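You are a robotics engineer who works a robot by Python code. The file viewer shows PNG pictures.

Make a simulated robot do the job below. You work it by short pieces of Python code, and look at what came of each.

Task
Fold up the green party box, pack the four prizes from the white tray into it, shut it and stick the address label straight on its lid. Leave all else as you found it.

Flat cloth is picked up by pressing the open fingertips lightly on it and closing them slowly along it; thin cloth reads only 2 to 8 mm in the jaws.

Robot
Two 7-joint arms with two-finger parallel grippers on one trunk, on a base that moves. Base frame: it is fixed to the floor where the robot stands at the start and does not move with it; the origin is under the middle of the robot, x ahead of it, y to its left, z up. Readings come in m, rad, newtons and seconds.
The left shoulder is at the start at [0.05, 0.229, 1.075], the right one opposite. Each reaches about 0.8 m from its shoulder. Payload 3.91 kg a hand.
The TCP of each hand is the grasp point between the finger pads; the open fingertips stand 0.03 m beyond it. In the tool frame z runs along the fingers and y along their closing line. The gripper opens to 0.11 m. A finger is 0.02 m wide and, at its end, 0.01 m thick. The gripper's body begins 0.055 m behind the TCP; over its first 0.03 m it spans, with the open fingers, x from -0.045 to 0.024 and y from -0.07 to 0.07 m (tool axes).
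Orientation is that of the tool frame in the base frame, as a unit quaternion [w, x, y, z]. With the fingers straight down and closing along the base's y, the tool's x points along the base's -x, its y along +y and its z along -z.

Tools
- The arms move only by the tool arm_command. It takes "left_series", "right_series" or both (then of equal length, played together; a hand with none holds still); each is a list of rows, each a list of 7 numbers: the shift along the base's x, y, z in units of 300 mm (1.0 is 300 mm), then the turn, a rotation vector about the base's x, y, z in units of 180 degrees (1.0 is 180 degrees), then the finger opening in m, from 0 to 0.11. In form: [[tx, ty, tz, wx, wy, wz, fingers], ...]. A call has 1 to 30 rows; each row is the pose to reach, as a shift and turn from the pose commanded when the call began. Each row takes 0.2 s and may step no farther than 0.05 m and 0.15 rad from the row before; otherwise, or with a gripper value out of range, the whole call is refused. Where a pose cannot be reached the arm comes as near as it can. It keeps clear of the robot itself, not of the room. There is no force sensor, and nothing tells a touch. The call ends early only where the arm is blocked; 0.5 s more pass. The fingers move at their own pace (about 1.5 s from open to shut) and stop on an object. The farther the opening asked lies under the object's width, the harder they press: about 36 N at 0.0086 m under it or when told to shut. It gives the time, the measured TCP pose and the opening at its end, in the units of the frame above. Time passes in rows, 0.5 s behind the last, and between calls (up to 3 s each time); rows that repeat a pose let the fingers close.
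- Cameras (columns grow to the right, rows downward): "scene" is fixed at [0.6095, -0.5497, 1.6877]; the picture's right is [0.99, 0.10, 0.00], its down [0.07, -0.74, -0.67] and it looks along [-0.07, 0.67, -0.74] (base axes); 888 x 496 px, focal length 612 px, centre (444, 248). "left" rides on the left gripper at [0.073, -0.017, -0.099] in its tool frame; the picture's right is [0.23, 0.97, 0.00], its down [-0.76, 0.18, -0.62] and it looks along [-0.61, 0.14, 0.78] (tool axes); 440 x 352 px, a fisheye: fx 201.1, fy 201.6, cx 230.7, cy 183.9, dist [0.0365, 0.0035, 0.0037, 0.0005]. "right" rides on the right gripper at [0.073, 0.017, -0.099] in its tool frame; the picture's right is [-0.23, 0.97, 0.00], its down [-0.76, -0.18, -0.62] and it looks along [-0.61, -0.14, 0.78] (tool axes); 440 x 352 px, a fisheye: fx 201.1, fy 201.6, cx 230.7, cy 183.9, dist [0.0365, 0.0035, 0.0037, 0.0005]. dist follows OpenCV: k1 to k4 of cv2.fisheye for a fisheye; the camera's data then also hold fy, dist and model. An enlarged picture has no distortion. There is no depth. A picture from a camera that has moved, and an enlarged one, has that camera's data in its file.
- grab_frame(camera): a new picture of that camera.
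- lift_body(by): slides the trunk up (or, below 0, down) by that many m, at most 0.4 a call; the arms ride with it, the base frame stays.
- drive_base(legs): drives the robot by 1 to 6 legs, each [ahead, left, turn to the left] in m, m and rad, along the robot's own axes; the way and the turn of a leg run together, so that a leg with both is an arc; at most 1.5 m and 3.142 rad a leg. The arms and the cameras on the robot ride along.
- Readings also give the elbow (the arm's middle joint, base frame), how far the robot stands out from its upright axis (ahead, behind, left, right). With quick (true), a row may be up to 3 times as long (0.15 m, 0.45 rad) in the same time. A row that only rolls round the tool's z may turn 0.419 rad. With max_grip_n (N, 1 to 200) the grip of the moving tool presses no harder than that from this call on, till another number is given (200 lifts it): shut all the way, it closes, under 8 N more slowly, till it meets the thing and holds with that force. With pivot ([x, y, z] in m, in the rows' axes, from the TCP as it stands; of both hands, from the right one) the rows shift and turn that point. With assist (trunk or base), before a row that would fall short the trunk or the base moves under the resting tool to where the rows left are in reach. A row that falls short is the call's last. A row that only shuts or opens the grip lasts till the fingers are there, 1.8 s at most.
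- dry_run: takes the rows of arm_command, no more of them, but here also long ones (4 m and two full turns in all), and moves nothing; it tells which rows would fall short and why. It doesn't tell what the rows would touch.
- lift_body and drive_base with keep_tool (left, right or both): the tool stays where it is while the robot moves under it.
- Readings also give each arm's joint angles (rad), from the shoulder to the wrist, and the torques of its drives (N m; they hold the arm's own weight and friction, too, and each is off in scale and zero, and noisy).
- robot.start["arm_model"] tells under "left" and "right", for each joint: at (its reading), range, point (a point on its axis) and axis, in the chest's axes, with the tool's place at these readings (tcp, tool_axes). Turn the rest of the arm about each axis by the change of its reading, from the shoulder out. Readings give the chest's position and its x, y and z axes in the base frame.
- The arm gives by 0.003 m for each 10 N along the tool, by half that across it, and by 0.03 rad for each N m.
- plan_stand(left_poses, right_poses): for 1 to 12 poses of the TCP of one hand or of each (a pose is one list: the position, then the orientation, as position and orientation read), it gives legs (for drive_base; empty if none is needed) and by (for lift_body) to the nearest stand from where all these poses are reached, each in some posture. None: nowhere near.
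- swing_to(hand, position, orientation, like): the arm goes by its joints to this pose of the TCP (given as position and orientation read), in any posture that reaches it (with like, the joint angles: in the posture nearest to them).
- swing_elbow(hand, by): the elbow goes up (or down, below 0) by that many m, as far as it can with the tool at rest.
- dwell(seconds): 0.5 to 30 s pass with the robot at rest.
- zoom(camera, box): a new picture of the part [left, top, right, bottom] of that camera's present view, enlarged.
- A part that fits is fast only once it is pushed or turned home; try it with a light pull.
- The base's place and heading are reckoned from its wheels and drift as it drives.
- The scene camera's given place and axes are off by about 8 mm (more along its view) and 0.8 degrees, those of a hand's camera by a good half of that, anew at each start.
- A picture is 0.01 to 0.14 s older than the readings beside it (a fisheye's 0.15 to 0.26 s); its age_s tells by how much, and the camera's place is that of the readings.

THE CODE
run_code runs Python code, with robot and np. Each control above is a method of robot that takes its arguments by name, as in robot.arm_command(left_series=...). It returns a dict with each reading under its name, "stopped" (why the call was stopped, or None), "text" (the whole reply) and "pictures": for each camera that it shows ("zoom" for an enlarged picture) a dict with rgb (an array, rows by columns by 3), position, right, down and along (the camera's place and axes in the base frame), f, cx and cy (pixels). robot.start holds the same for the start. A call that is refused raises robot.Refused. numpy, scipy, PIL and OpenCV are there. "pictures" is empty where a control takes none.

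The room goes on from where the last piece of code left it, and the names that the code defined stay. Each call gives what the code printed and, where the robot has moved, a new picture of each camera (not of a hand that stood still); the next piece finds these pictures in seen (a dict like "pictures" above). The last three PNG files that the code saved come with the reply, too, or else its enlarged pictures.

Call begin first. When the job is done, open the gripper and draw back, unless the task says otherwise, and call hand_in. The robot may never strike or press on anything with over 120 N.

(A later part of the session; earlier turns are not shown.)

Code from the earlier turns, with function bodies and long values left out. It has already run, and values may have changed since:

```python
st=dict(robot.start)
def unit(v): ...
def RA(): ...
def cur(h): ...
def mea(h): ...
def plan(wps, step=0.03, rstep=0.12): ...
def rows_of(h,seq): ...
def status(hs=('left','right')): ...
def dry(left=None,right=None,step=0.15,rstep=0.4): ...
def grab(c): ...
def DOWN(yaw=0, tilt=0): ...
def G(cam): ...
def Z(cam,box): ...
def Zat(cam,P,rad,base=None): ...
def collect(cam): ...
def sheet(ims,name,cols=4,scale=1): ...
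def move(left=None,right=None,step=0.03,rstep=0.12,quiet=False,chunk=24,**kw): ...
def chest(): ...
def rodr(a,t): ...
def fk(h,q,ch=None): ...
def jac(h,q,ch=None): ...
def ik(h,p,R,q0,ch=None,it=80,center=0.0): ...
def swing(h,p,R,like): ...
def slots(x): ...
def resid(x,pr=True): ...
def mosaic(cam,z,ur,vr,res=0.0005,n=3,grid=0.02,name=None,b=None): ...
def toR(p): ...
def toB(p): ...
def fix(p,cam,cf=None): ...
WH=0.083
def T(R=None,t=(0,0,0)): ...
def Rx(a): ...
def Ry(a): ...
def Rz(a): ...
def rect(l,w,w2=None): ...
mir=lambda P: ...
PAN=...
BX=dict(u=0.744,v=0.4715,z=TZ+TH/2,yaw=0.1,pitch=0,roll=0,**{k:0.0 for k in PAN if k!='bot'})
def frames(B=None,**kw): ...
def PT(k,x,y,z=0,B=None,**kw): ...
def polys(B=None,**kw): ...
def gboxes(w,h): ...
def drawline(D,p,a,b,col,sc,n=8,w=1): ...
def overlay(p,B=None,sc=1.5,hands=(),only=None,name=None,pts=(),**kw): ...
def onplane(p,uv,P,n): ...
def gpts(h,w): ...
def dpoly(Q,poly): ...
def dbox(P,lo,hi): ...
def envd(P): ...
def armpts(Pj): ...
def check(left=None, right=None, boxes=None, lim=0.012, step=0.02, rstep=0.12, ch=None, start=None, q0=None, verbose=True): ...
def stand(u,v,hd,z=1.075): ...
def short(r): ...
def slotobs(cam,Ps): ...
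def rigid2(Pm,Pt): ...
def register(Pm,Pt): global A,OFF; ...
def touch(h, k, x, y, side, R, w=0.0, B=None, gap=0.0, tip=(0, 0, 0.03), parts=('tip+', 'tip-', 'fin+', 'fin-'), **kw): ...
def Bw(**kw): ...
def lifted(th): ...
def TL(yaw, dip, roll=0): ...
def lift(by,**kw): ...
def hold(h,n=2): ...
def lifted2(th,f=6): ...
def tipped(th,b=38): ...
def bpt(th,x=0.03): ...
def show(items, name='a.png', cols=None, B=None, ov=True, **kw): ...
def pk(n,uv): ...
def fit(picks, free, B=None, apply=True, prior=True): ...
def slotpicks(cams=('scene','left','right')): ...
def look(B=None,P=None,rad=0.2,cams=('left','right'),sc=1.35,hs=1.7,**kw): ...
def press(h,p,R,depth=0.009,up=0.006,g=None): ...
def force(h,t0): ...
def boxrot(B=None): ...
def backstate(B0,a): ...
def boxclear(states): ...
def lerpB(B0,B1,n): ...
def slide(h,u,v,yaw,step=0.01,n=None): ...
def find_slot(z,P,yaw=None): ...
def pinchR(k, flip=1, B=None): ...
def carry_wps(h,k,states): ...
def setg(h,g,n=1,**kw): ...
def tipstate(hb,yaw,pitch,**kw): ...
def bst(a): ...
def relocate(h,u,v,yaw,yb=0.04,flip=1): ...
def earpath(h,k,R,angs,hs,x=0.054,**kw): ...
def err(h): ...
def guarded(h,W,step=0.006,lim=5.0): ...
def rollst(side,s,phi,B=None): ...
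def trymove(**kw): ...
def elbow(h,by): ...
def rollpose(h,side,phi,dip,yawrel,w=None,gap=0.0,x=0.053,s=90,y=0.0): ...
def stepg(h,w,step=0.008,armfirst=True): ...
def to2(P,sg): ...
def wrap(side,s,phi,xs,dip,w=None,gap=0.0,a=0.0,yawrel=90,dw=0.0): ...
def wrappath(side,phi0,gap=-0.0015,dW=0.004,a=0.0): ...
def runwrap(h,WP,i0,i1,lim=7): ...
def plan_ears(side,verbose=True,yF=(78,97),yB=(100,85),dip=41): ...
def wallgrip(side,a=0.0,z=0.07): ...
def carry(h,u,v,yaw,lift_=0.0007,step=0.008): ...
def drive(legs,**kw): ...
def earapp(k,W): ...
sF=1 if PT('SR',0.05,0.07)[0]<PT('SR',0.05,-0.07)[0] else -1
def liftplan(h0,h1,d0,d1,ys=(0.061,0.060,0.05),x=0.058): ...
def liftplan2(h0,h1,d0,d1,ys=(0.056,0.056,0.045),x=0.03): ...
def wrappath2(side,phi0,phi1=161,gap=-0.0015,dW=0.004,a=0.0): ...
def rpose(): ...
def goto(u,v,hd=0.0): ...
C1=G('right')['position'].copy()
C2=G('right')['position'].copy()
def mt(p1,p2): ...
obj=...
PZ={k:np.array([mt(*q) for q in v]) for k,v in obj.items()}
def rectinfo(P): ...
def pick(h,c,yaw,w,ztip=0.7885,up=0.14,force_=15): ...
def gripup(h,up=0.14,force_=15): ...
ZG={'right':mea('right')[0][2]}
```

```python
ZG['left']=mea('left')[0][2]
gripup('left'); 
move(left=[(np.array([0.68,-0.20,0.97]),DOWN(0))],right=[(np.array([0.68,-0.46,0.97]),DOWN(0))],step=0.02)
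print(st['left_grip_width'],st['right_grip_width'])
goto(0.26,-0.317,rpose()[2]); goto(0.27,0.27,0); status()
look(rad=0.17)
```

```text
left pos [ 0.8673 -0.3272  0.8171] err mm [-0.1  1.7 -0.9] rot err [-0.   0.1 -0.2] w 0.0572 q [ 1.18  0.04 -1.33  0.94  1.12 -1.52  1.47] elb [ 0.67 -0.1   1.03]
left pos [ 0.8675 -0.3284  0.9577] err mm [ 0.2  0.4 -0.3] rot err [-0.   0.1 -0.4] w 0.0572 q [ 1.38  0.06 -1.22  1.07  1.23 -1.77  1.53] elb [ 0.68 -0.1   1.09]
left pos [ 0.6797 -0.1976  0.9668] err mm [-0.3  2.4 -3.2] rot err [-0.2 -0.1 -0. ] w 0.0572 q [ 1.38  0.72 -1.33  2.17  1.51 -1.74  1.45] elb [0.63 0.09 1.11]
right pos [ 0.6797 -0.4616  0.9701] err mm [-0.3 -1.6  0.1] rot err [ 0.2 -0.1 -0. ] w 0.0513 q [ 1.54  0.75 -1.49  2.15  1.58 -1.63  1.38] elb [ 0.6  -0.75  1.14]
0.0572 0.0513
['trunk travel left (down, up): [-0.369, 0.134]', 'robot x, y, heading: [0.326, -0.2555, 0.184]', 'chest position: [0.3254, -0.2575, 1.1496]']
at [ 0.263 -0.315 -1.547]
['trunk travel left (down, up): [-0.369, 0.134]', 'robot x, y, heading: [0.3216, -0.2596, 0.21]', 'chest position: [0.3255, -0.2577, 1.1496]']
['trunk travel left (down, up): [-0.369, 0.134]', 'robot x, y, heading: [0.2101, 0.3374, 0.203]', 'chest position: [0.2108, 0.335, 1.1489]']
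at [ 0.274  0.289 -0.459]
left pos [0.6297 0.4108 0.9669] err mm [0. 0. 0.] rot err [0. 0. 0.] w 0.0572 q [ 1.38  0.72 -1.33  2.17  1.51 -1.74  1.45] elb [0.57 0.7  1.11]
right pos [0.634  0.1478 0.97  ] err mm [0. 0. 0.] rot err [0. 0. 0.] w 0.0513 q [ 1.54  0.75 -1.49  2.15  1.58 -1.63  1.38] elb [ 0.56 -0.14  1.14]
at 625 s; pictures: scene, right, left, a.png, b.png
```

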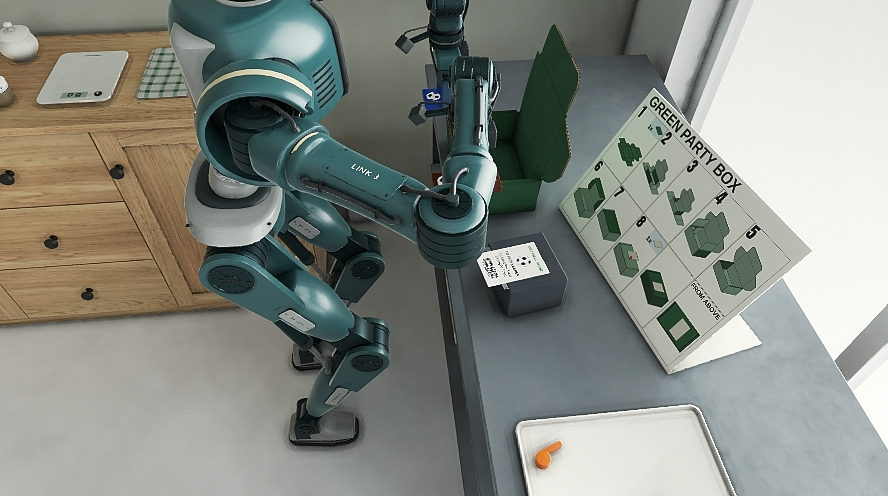

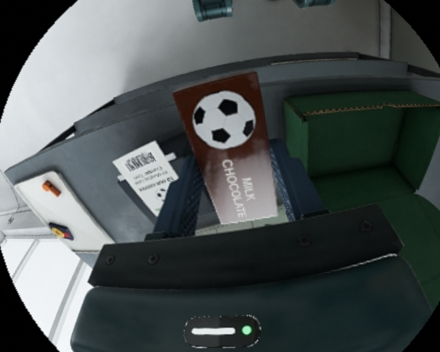

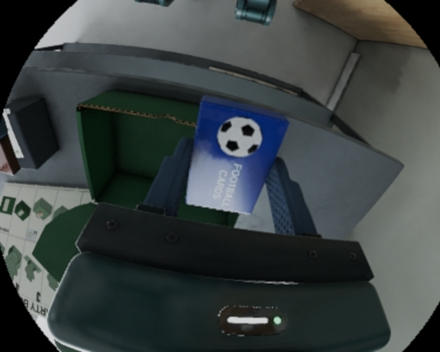

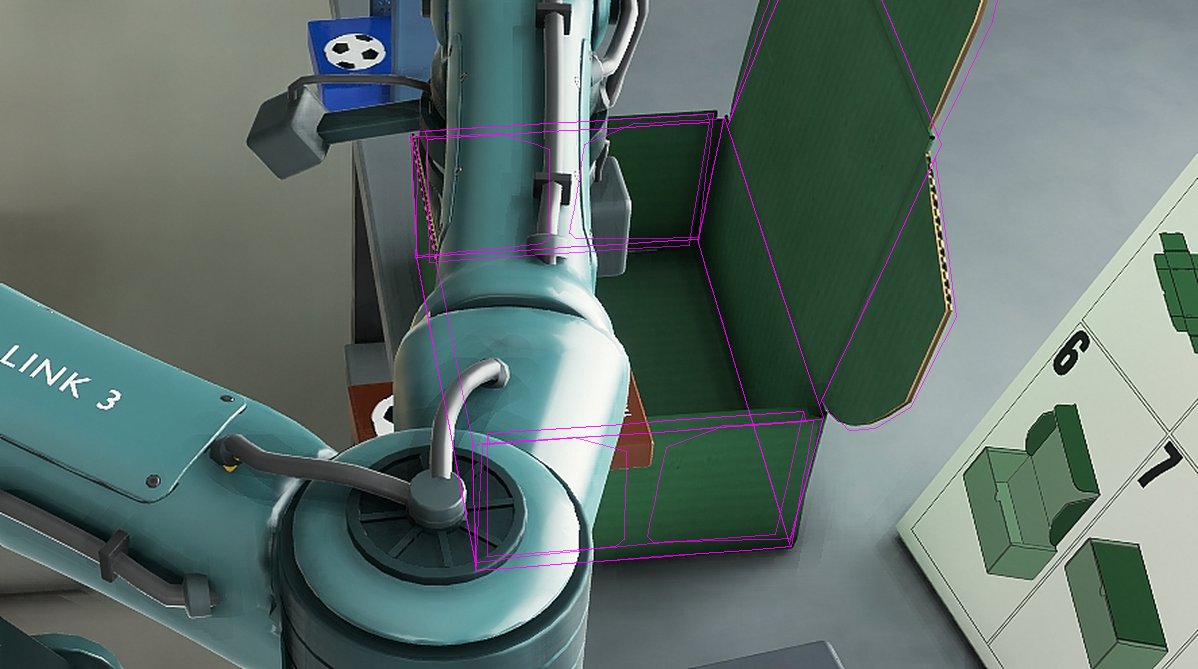

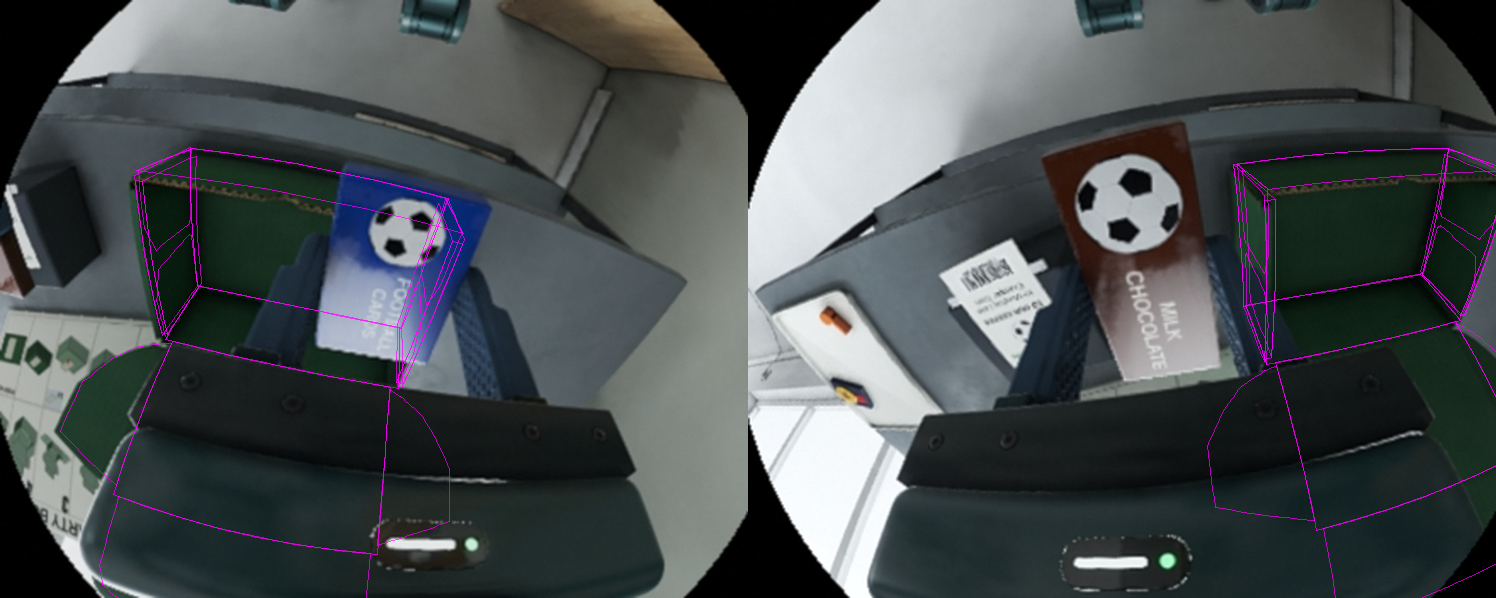

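```python
def bright(p,g=0.6):
    q=dict(p); q['rgb']=(255*(np.clip(p['rgb']/255.,0,1)**g)).astype(np.uint8); return q
def boxviews(rad=0.15,sc=1.6,P=None,**kw):
    P=PT('bot',0,0,0.05) if P is None else P
    show([(bright(Zat('left',P,rad)),sc),(bright(Zat('right',P,rad)),sc)],'b.png',**kw)
boxviews(ov=False)
```

```text
at 625 s; pictures: b.png
```

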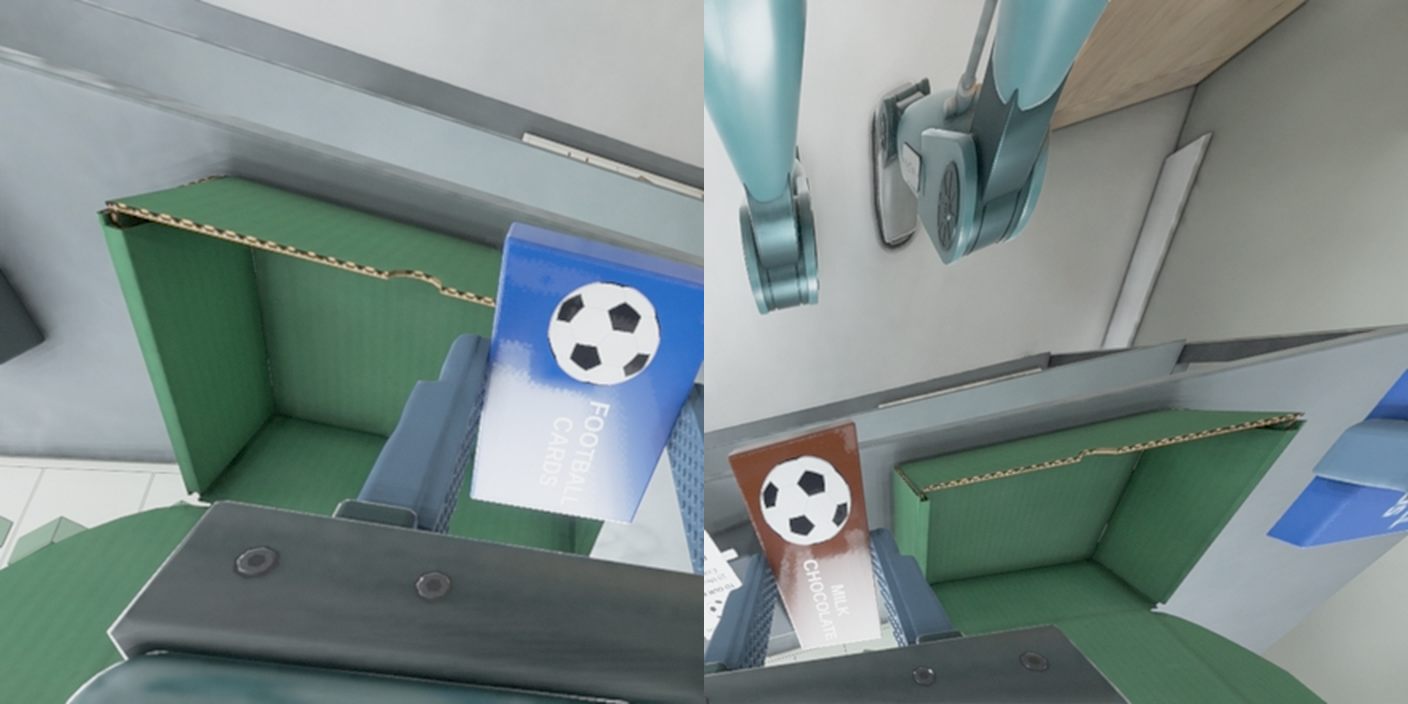

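```python
yl=np.sign(PAN['FL'][1][1,3])*0.116
def rereg(pks):
    o=fit(pks,'u v yaw',apply=False); Bm=Bw(**o); q=[(.1,.1),(-.1,.1),(.1,-.1),(-.1,-.1)]
    register(np.array([PT('bot',*s,0,Bm)[:2] for s in q]),np.array([PT('bot',*s,0)[:2] for s in q])); print(np.round(rpose(),3))
rereg([('b',(110,205),'F',(WH,-yl)),('b',(228,178),'F',(0,-yl,-0.0015)),('b',(276,415),'bot',(0.0755,-0.110,0.0015)),('b',(922,491),'F',(WH,-yl)),('b',(1299,414),'F',(WH,yl)),('b',(896,467),'SR',(0,sF*0.0775,-0.0015)),('b',(1094,558),'bot',(0.0755,0.110,0.0015))])
boxviews(only=['F','B','TL','TR','IL','IR'])
move(left=[(np.array([0.62,0.50,0.97]),None)],quiet=True)
pc=PT('bot',0.003,-0.047,0); zc=ZG['right']-0.003
W=[(np.array([pc[0],pc[1],0.96]),DOWN(BX['yaw'])),(np.array([pc[0],pc[1],zc+0.01]),DOWN(BX['yaw']))]
check(right=[(w[0],w[1],0.062) for w in W],lim=0.02); dry(right=W)
```

```text
{'u': 0.7234, 'v': 0.3412, 'yaw': 0.0} [0.6, 2.9, 2.7, 1.4, 1.7, 4.6, 2.1]
reg -0.023249957442001517 [-0.0055  0.004 ]
[ 0.268  0.293 -0.482]
R.car--IR 13@1; R.car--TR 13@1; R.tip+-bot 13@1; R.tip--bot 13@1; R.body-TR 16@1; R.body-IR 16@1; R.body-SR 16@1; R.tip+-table 16@1; R.tip--table 16@1; R.fin--IR 16@1; R.fin--TR 16@1; R.body-BR 18@1; R.car--SR 19@1
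right end q [ 1.34  0.18 -1.69  1.43  1.37 -1.38  1.27]
every row is in reach
at 626 s; pictures: scene, left, b.png
```

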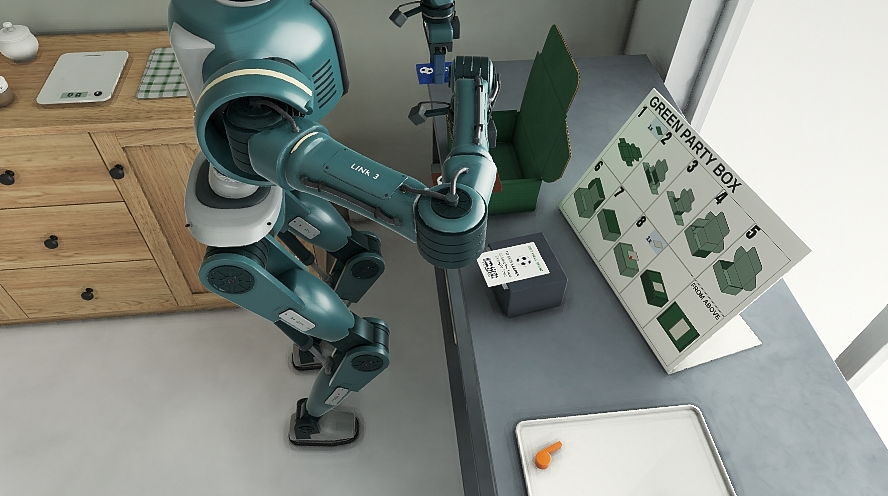

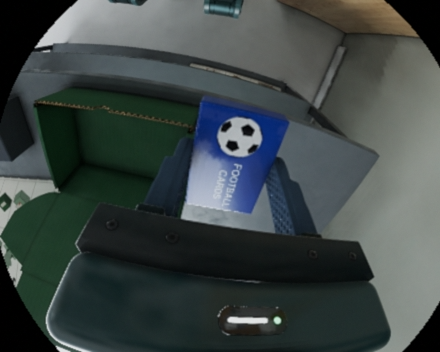

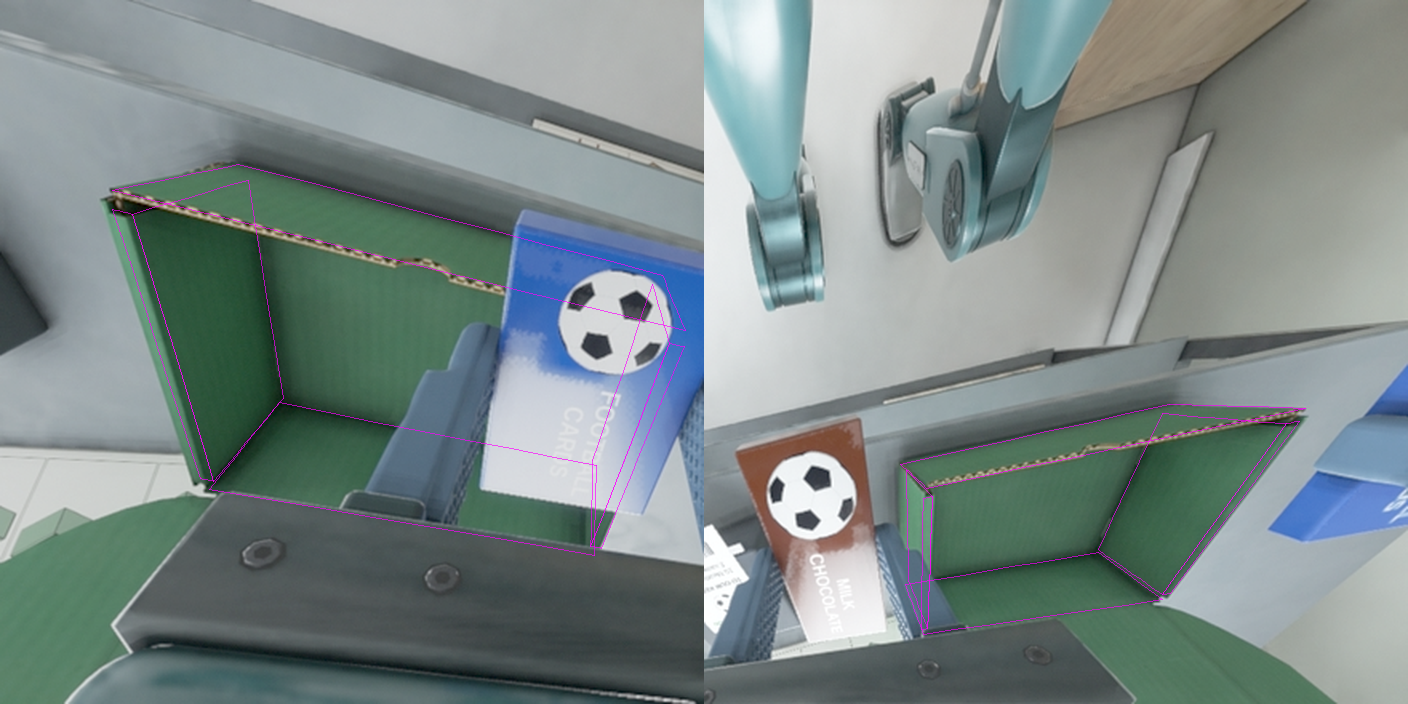

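```python
def place(h,a,b,z,wopen,yawrel=0,ztop=0.96):
    R=DOWN(BX['yaw']+yawrel); c=PT('bot',a,b,0)
    move(**{h:[(np.array([c[0],c[1],ztop]),R)]},step=0.02,quiet=True); move(**{h:[(np.array([c[0],c[1],z+0.012]),R),(None,None)]},step=0.012,quiet=True)
    e0=(mea(h)[0]-cur(h)[0]); print('e0',np.round(e0*1000,1)); c=c-e0*0.6
    for dz in (0.004,0.001,-0.002):
        move(**{h:[(np.array([c[0],c[1],z+dz]),R),(None,None)]},step=0.004,quiet=True); e=(mea(h)[0]-cur(h)[0])[2]; print(dz,round(mea(h)[0][2],4),round(e*1000,1))
        if e>max(e0[2],0)+0.0015: break
    setg(h,wopen,2); p,R=cur(h)
    move(**{h:[(p+[0,0,0.02],R)]},step=0.007,quiet=True); move(**{h:[(np.array([p[0],p[1],ztop]),R)]},step=0.02,quiet=True)
place('right',0.002,-0.047,ZG['right']-0.003,0.062)
move(right=[(np.array([0.66,0.17,0.97]),None)],quiet=True); hold('right',1)
boxviews(ov=False)
```

```text
e0 [-0.8  1.7 -0.9]
0.004 0.8198 -0.2
0.001 0.8198 2.8
right pos [0.7193 0.2979 0.8186] err mm [-1.2  1.   1.6] rot err [ 0.1 -0.1  0.2] w 0.0625 q [ 1.28  0.17 -1.67  1.41  1.31 -1.39  1.26] elb [0.61 0.03 1.07]
right pos [0.6607 0.172  0.9698] err mm [ 0.7  2.  -0.2] rot err [-0.  -0.1  0.1] w 0.0625 q [ 1.47  0.66 -1.48  2.01  1.51 -1.63  1.33] elb [ 0.57 -0.11  1.14]
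at 639 s; pictures: scene, right, b.png
```

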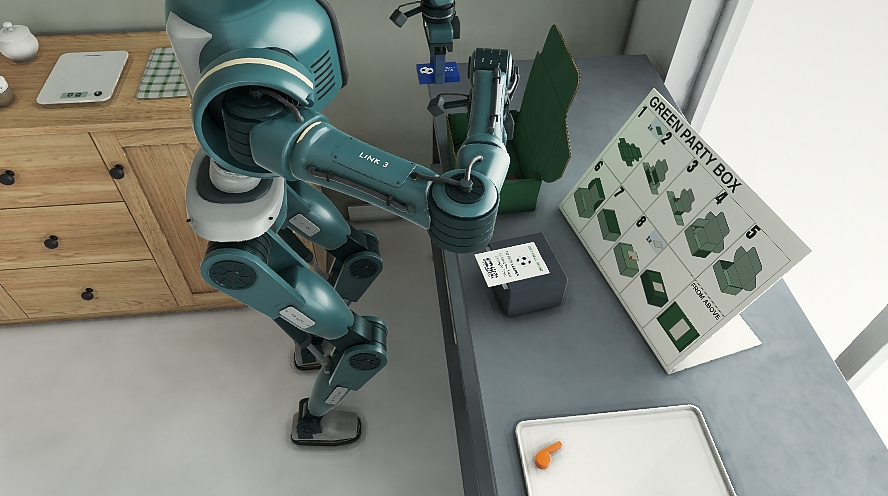

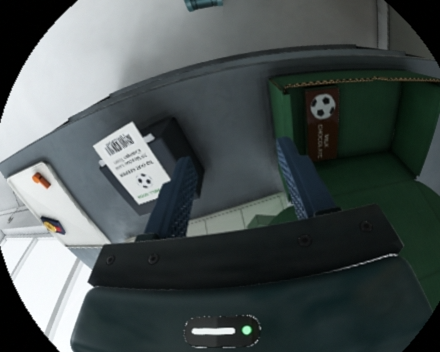

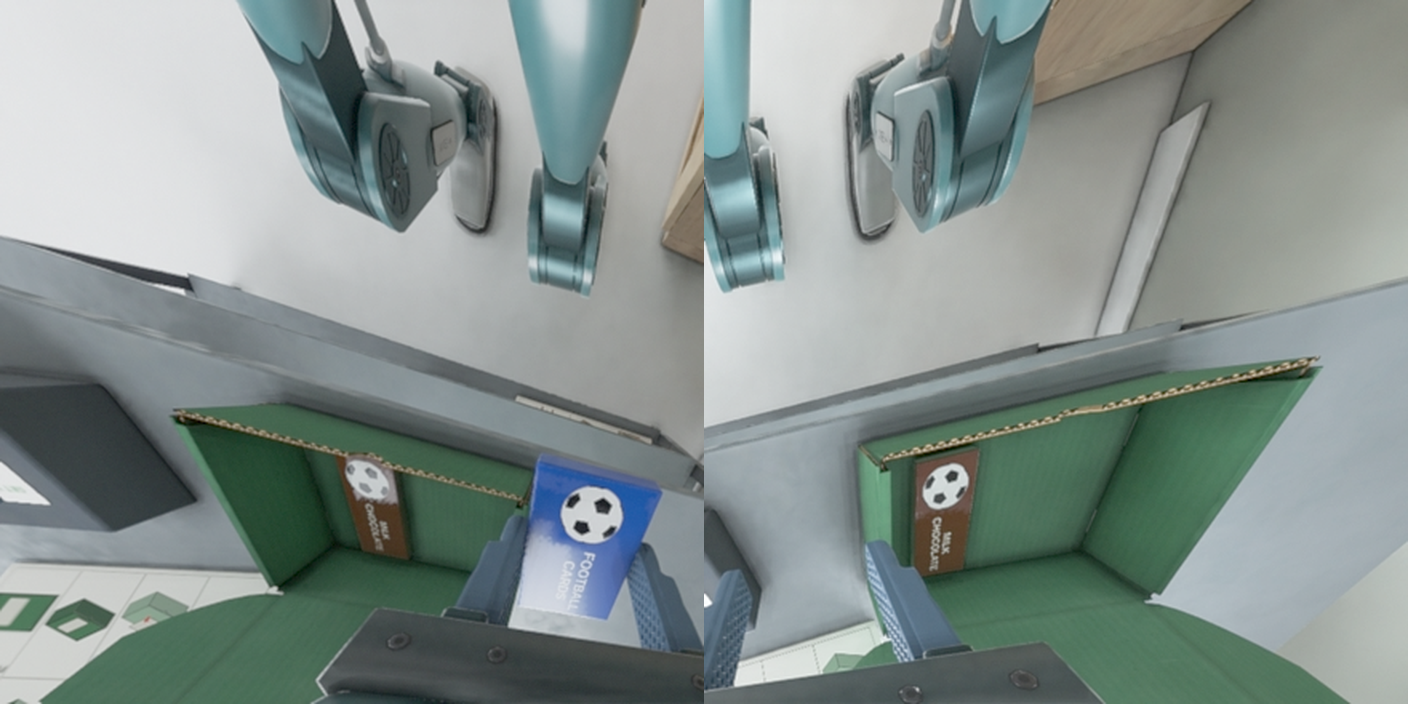

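```python
c=PT('bot',0.022,0.044,0); R=DOWN(BX['yaw'])
W=[(np.array([c[0],c[1],0.96]),R,0.068),(np.array([c[0],c[1],ZG['left']]),R,0.068)]
res,_=check(left=W,lim=0.02); r=dry(left=W); assert 'every row' in r['text']
place('left',0.022,0.044,ZG['left']-0.001,0.068)
move(left=[(np.array([0.63,0.42,0.97]),None)],right=[(np.array([0.63,0.15,0.97]),None)],quiet=True); hold('left',1)
boxviews(ov=False)
```

```text
L.tip+-bot 4@1; L.tip--bot 4@1; L.body-TL 7@1; L.body-IL 7@1; L.tip+-table 7@1; L.tip--table 7@1; L.body-BL 9@1; L.body-SL 9@1; L.car+-IL 12@1; L.car+-TL 12@1; L.fin+-IL 16@1; L.fin+-TL 16@1; L.car+-BL 16@1; L.pod-lid 17@1; L.car+-SL 19@1
left end q [ 1.26  0.48 -1.64  1.54  1.3  -1.35  1.11]
every row is in reach
e0 [-0.6  2.  -1.6]
0.004 0.8201 -0.1
0.001 0.8163 -0.9
-0.002 0.8161 1.9
left pos [0.7417 0.3884 0.815 ] err mm [1.3 0.6 0.8] rot err [0.2 0.1 0.2] w 0.0683 q [ 1.15  0.47 -1.5   1.53  1.2  -1.44  1.08] elb [0.59 0.64 1.05]
left pos [0.6313 0.4208 0.97  ] err mm [1.3 0.8 0. ] rot err [ 0.1 -0.   0.2] w 0.0683 q [ 1.33  0.73 -1.33  2.15  1.47 -1.74  1.41] elb [0.56 0.71 1.11]
at 652 s; pictures: scene, right, left, b.png
```

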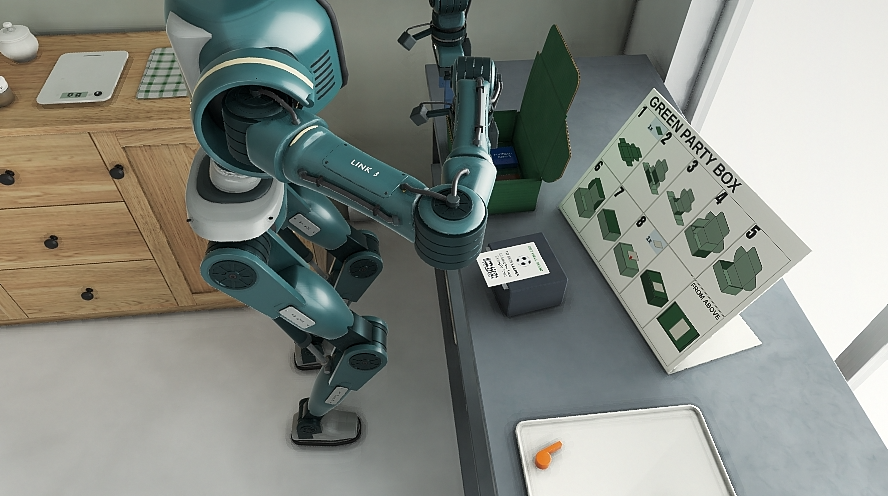

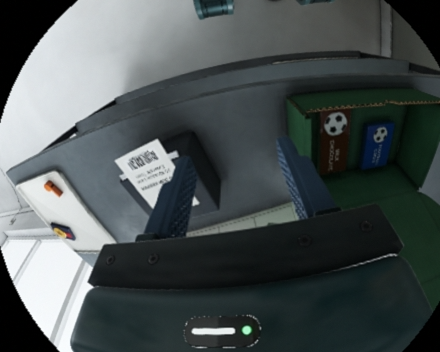

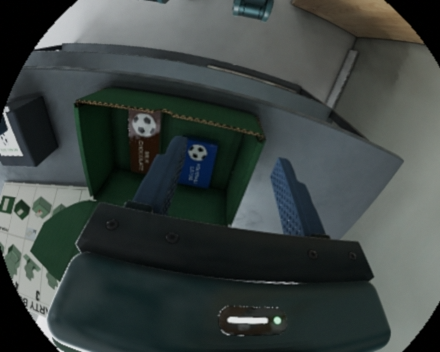

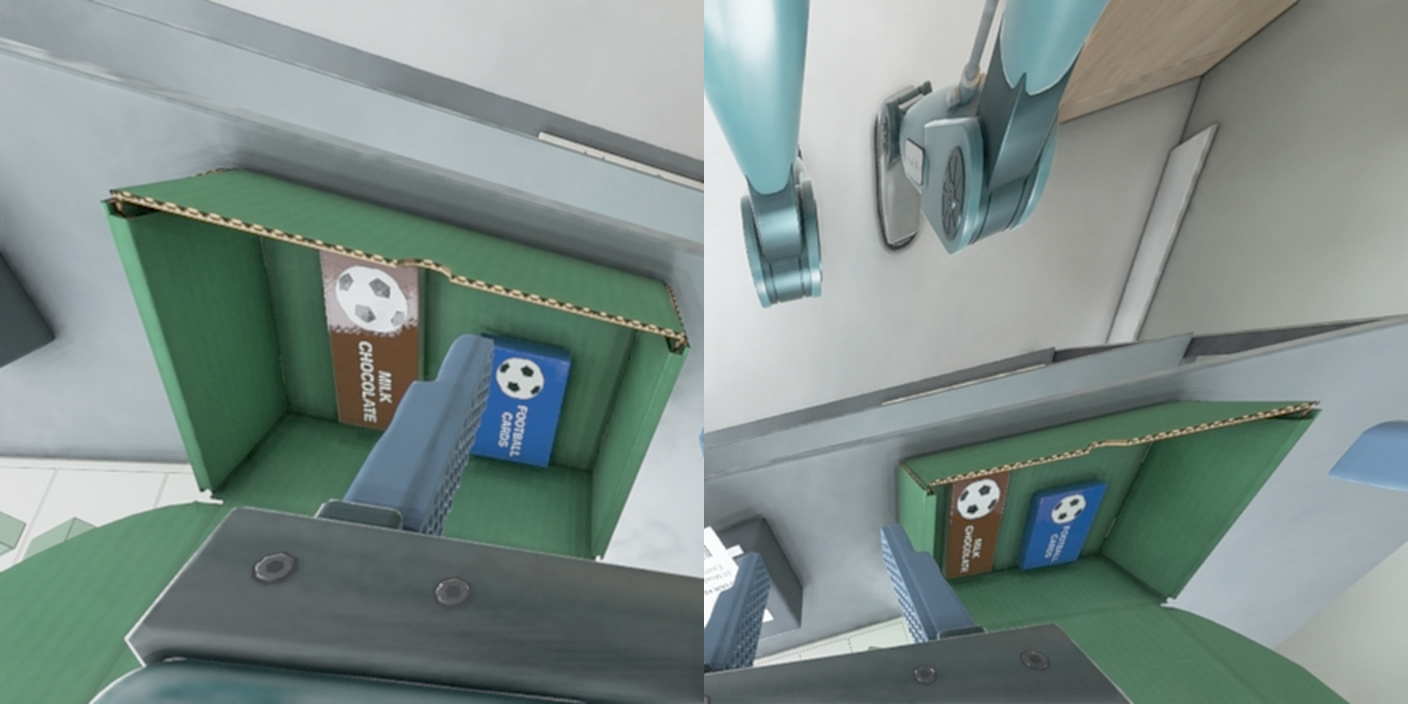

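```python
goto(0.262,-0.30,rpose()[2]); goto(0.305,rpose()[1],rpose()[2])
move(left=[(np.array([0.68,-0.14,0.97]),None)],right=[(np.array([0.78,-0.385,0.97]),DOWN(0,0),0.11)],step=0.03); hold('right',2)
C3=G('right')['position'].copy()
mosaic('right',0.799,(0.63,1.0),(-0.62,-0.20),res=0.0004,name='a.png'); print(C3)
```

```text
['trunk travel left (down, up): [-0.386, 0.117]', 'robot x, y, heading: [0.3264, -0.2634, 0.194]', 'chest position: [0.3313, -0.2649, 1.1662]']
at [ 0.256 -0.319 -0.998]
['trunk travel left (down, up): [-0.386, 0.117]', 'robot x, y, heading: [0.3767, -0.2536, 0.194]', 'chest position: [0.3789, -0.2538, 1.1668]']
at [ 0.307 -0.319 -0.998]
left pos [ 0.6813 -0.1369  0.9707] err mm [1.3 3.1 0.7] rot err [0. 0. 0.] w 0.0683 q [ 1.31  0.91 -1.3   2.16  1.48 -1.72  1.24] elb [0.57 0.14 1.12]
right pos [ 0.779  -0.3824  0.9704] err mm [-1.   2.6  0.4] rot err [ 0.1 -0.1 -0.1] w 0.1101 q [ 1.48  0.39 -1.47  1.59  1.48 -1.64  1.18] elb [ 0.65 -0.65  1.14]
right pos [ 0.7789 -0.3824  0.9703] err mm [-1.1  2.6  0.3] rot err [ 0.1 -0.  -0.1] w 0.1101 q [ 1.48  0.39 -1.47  1.59  1.48 -1.64  1.18] elb [ 0.65 -0.65  1.14]
[ 0.7043 -0.3675  1.0682]
at 661 s; pictures: scene, right, left, a.png
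```

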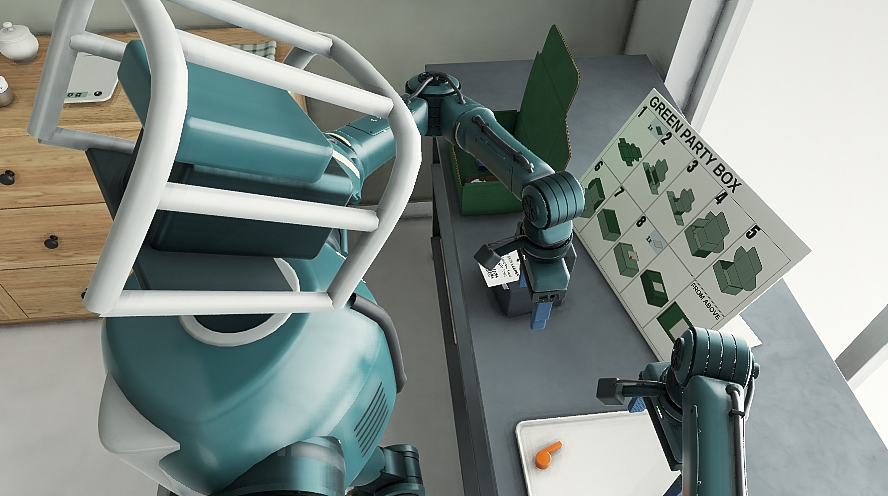

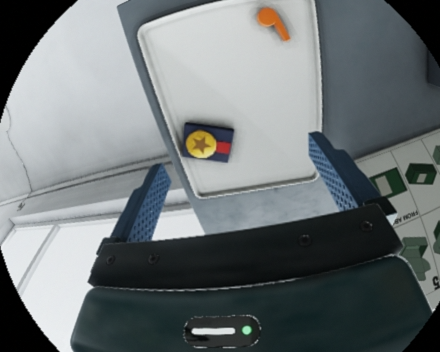

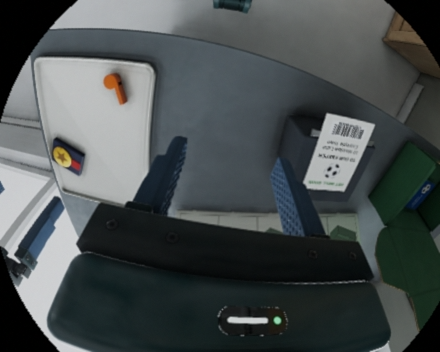

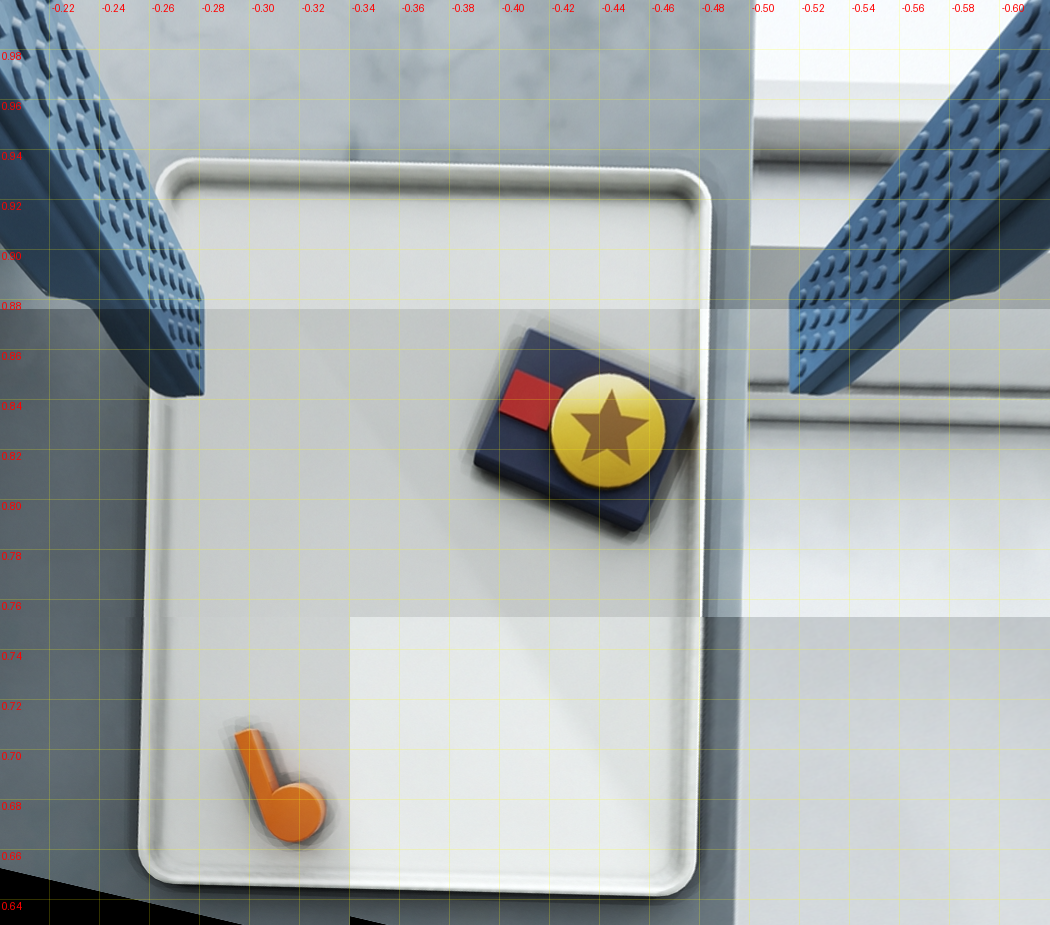

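```python
pick('right',(0.830,-0.4345),67.1,0.076,ztip=0.7865)
ZG['right']=mea('right')[0][2]
im1=G('right')
gripup('right'); print(st['right_grip_width'])
move(right=[(np.array([0.70,-0.52,0.97]),DOWN(0))],step=0.02)
pick('left',(0.6772,-0.3162),19.2,0.042,ztip=0.7885)
show([(im1,1.7),(G('left'),1.7)],'b.png',ov=False)
```

```text
every row is in reach
right pos [ 0.831  -0.4327  0.8427] err mm [ 1.   1.8 -3.8] rot err [ 0.1 -0.2  0.2] w 0.0765 q [ 1.31  0.4  -1.59  1.31  1.37 -1.4  -0.26] elb [ 0.63 -0.65  1.09]
right pos [ 0.8294 -0.4342  0.8156] err mm [ 0.1  1.6 -0.9] rot err [ 0.1 -0.1  0.2] w 0.0765 q [ 1.28  0.39 -1.62  1.28  1.35 -1.34 -0.26] elb [ 0.64 -0.65  1.08]
right pos [ 0.8294 -0.4341  0.8157] err mm [ 0.1  1.7 -0.8] rot err [ 0.1 -0.2  0.2] w 0.0572 q [ 1.28  0.39 -1.62  1.28  1.35 -1.34 -0.26] elb [ 0.64 -0.65  1.08]
right pos [ 0.8274 -0.4334  0.9558] err mm [-1.9  2.4 -0.7] rot err [ 0.1 -0.2  0.2] w 0.0572 q [ 1.49  0.44 -1.51  1.43  1.49 -1.58 -0.21] elb [ 0.64 -0.67  1.14]
0.0572
right pos [ 0.6998 -0.5186  0.9709] err mm [-0.2  1.4  0.9] rot err [-0.1  0.   0.1] w 0.0572 q [ 1.49  0.9  -1.49  2.06  1.54 -1.61  1.14] elb [ 0.56 -0.78  1.15]
every row is in reach
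left pos [ 0.6779 -0.313   0.8488] err mm [0.7 3.2 0.3] rot err [ 0.1  0.  -0.1] w 0.0415 q [ 1.15  0.33 -1.53  1.83  1.16 -1.58  1.84] elb [ 0.64 -0.02  1.05]
left pos [ 0.6766 -0.3178  0.8183] err mm [-0.1  0.7 -0.2] rot err [ 0.  -0.1 -0.1] w 0.0415 q [ 1.1   0.31 -1.56  1.77  1.1  -1.53  1.82] elb [ 0.63 -0.02  1.03]
at 677 s; pictures: scene, right, left, b.png
```

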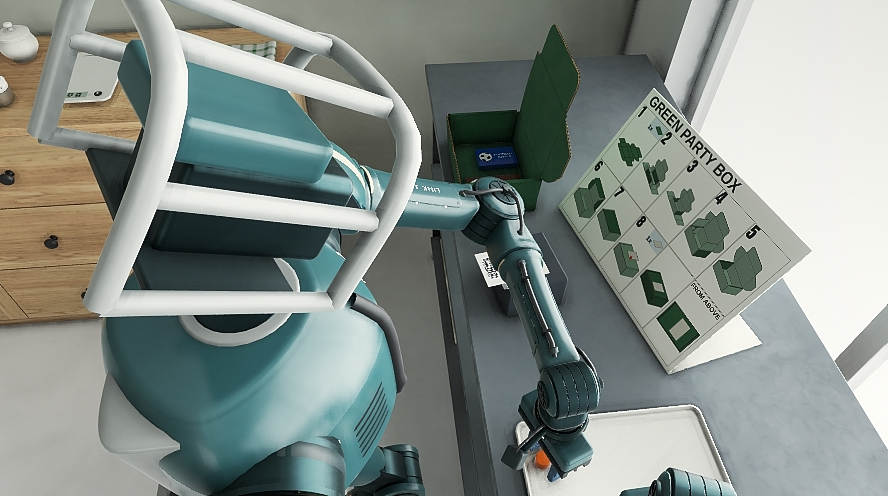

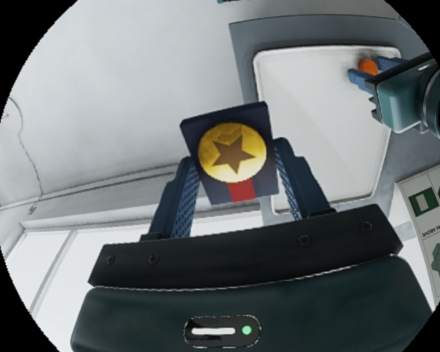

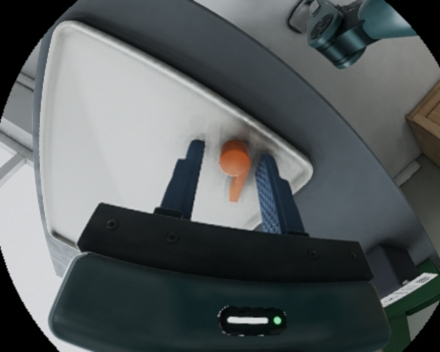

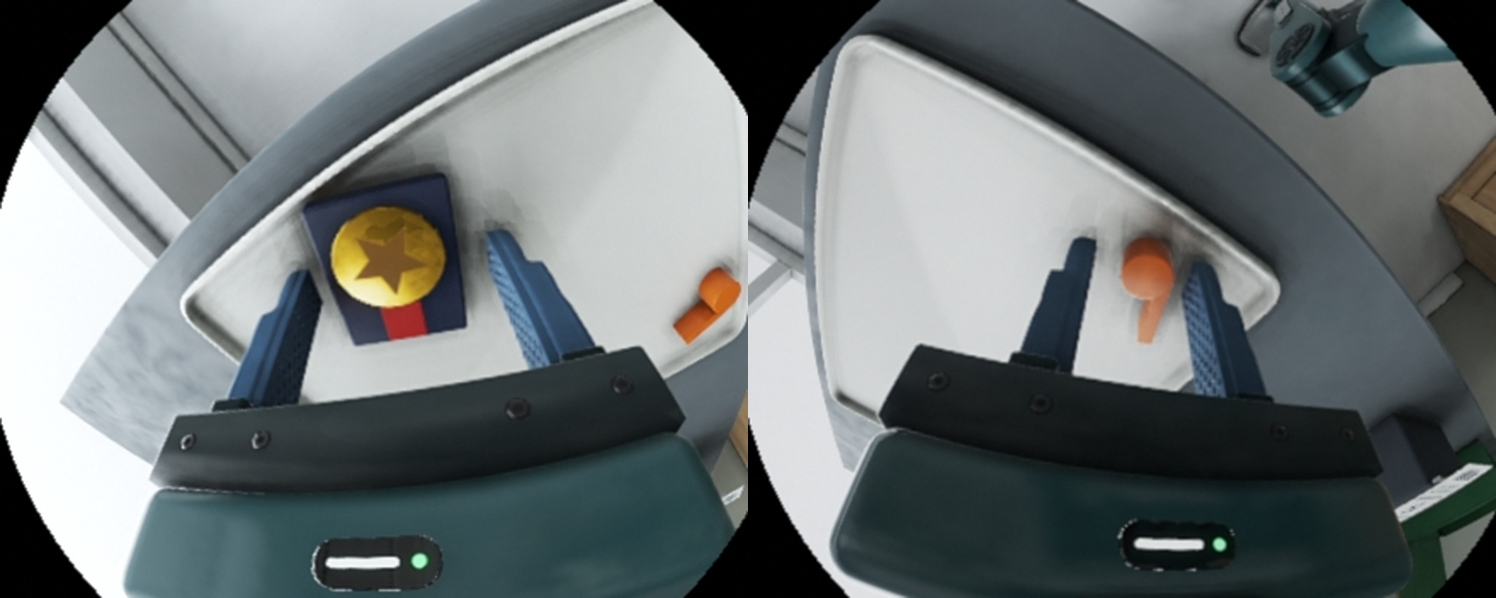

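```python
ZG['left']=mea('left')[0][2]
gripup('left')
move(left=[(np.array([0.66,-0.20,0.97]),DOWN(0))],right=[(np.array([0.66,-0.46,0.97]),DOWN(0))],step=0.02)
print(st['left_grip_width'],st['right_grip_width'])
goto(0.262,rpose()[1],rpose()[2]); goto(0.27,0.27,0); status()
boxviews(only=['F','B','TL','TR','IL','IR'])
```

```text
left pos [ 0.6767 -0.3177  0.8182] err mm [-0.1  0.8 -0.3] rot err [ 0.  -0.1 -0.1] w 0.022 q [ 1.1   0.31 -1.56  1.77  1.1  -1.53  1.82] elb [ 0.63 -0.02  1.03]
left pos [ 0.6758 -0.3178  0.9578] err mm [-0.9  0.6 -0.7] rot err [ 0.  -0.1 -0.1] w 0.022 q [ 1.35  0.3  -1.39  1.9   1.4  -1.74  1.91] elb [ 0.66 -0.02  1.1 ]
left pos [ 0.6583 -0.1995  0.9731] err mm [-1.7  0.5  3.1] rot err [0.  0.2 0.2] w 0.022 q [ 1.34  0.71 -1.34  2.18  1.48 -1.74  1.46] elb [0.61 0.09 1.11]
right pos [ 0.6591 -0.4587  0.9684] err mm [-0.9  1.3 -1.6] rot err [-0.2  0.   0.1] w 0.0572 q [ 1.48  0.75 -1.49  2.18  1.52 -1.62  1.4 ] elb [ 0.59 -0.75  1.14]
0.022 0.0572
['trunk travel left (down, up): [-0.385, 0.118]', 'robot x, y, heading: [0.3348, -0.2603, 0.193]', 'chest position: [0.3344, -0.2624, 1.1657]']
at [ 0.265 -0.317 -1.055]
['trunk travel left (down, up): [-0.385, 0.118]', 'robot x, y, heading: [0.3341, -0.2624, 0.218]', 'chest position: [0.3353, -0.2615, 1.1657]']
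['trunk travel left (down, up): [-0.385, 0.118]', 'robot x, y, heading: [0.2177, 0.3234, 0.211]', 'chest position: [0.2152, 0.3215, 1.1653]']
at [ 0.273  0.278 -0.024]
left pos [0.6195 0.402  0.9704] err mm [0. 0. 0.] rot err [0. 0. 0.] w 0.022 q [ 1.34  0.71 -1.34  2.19  1.48 -1.74  1.46] elb [0.56 0.69 1.11]
right pos [0.6216 0.1413 0.968 ] err mm [0. 0. 0.] rot err [0. 0. 0.] w 0.0572 q [ 1.48  0.75 -1.49  2.18  1.52 -1.62  1.4 ] elb [ 0.56 -0.15  1.14]
at 691 s; pictures: scene, right, left, b.png
```

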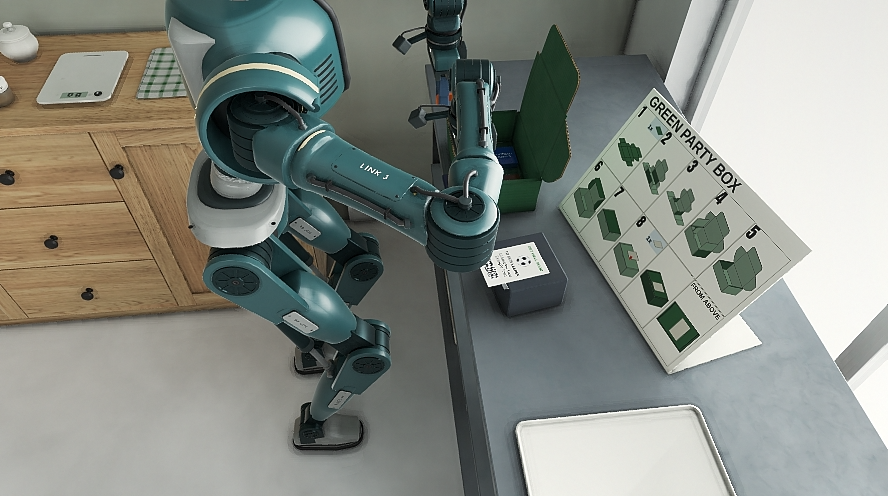

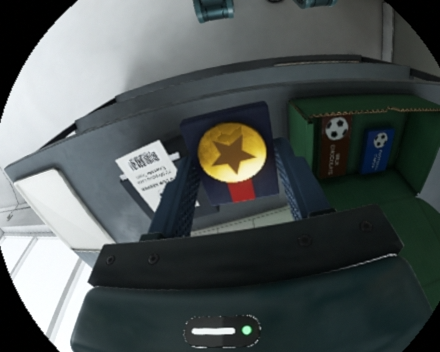

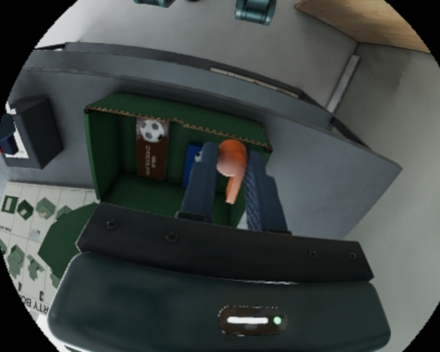

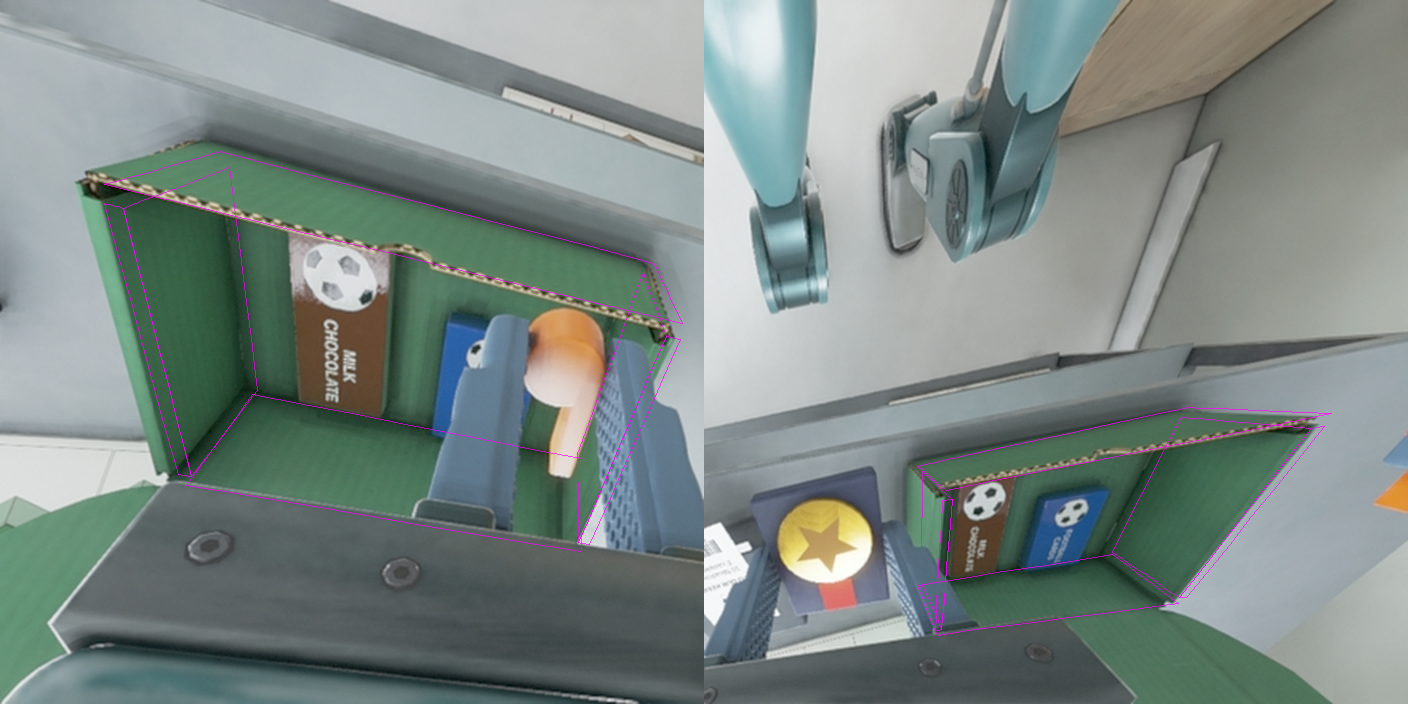

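```python
rereg([('b',(88,175),'F',(WH,-yl)),('b',(669,328),'F',(WH,yl)),('b',(196,139),'SR',(0,sF*0.0775,-0.0015)),('b',(246,391),'bot',(0.0755,-0.110,0.0015)),('b',(936,489),'F',(WH,-yl)),('b',(1315,420),'F',(WH,yl)),('b',(907,465),'SR',(0,sF*0.0775,-0.0015)),('b',(1106,556),'bot',(0.0755,0.110,0.0015))])
def place2(h,a,b,z,wopen,yawrel=0,ztop=0.96):
    R=DOWN(BX['yaw']+yawrel); c=PT('bot',a,b,0)
    move(**{h:[(np.array([c[0],c[1],ztop]),R)]},step=0.02,quiet=True); move(**{h:[(np.array([c[0],c[1],z+0.012]),R),(None,None)]},step=0.012,quiet=True)
    e0=(mea(h)[0]-cur(h)[0]); print('e0',np.round(e0*1000,1)); c=c-e0*0.6; zl=mea(h)[0][2]
    for dz in (0.006,0.003,0.0,-0.003,-0.006):
        move(**{h:[(np.array([c[0],c[1],z+dz]),R),(None,None)]},step=0.004,quiet=True); zm=mea(h)[0][2]; e=zm-cur(h)[0][2]; print(dz,round(zm,4),round(e*1000,1))
        if zl-zm<0.0012 and e>0.001: break
        zl=zm
    setg(h,wopen,2); p,R=cur(h)
    move(**{h:[(p+[0,0,0.02],R)]},step=0.007,quiet=True); move(**{h:[(np.array([p[0],p[1],ztop]),R)]},step=0.02,quiet=True)
move(left=[(np.array([0.62,0.50,0.97]),None)],quiet=True)
place2('right',0.008,-0.044,ZG['right']+0.0145,0.068)
move(right=[(np.array([0.64,0.16,0.97]),None)],quiet=True); hold('right',1)
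boxviews(ov=False)
```

```text
{'u': 0.7178, 'v': 0.3376, 'yaw': -1.0} [0.6, 1.6, 0.9, 0.7, 2.0, 0.8, 0.4, 5.1]
reg 1.0252933704120277 [ 0.0064 -0.0054]
[0.274 0.277 1.002]
e0 [ 2.5 -0.2  0.5]
0.006 0.8367 0.6
0.003 0.833 -0.1
0.0 0.8315 1.4
-0.003 0.8289 1.8
-0.006 0.8288 4.7
right pos [0.7261 0.3028 0.823 ] err mm [ 1.6  1.7 -1.1] rot err [-0.1  0.  -0.2] w 0.0685 q [ 1.28  0.15 -1.66  1.37  1.31 -1.4   1.28] elb [0.62 0.03 1.07]
right pos [0.6422 0.1642 0.9716] err mm [2.2 4.2 1.6] rot err [ 0.   0.  -0.2] w 0.0685 q [ 1.49  0.69 -1.49  2.1   1.53 -1.63  1.43] elb [ 0.58 -0.13  1.15]
at 706 s; pictures: scene, right, left, b.png
```

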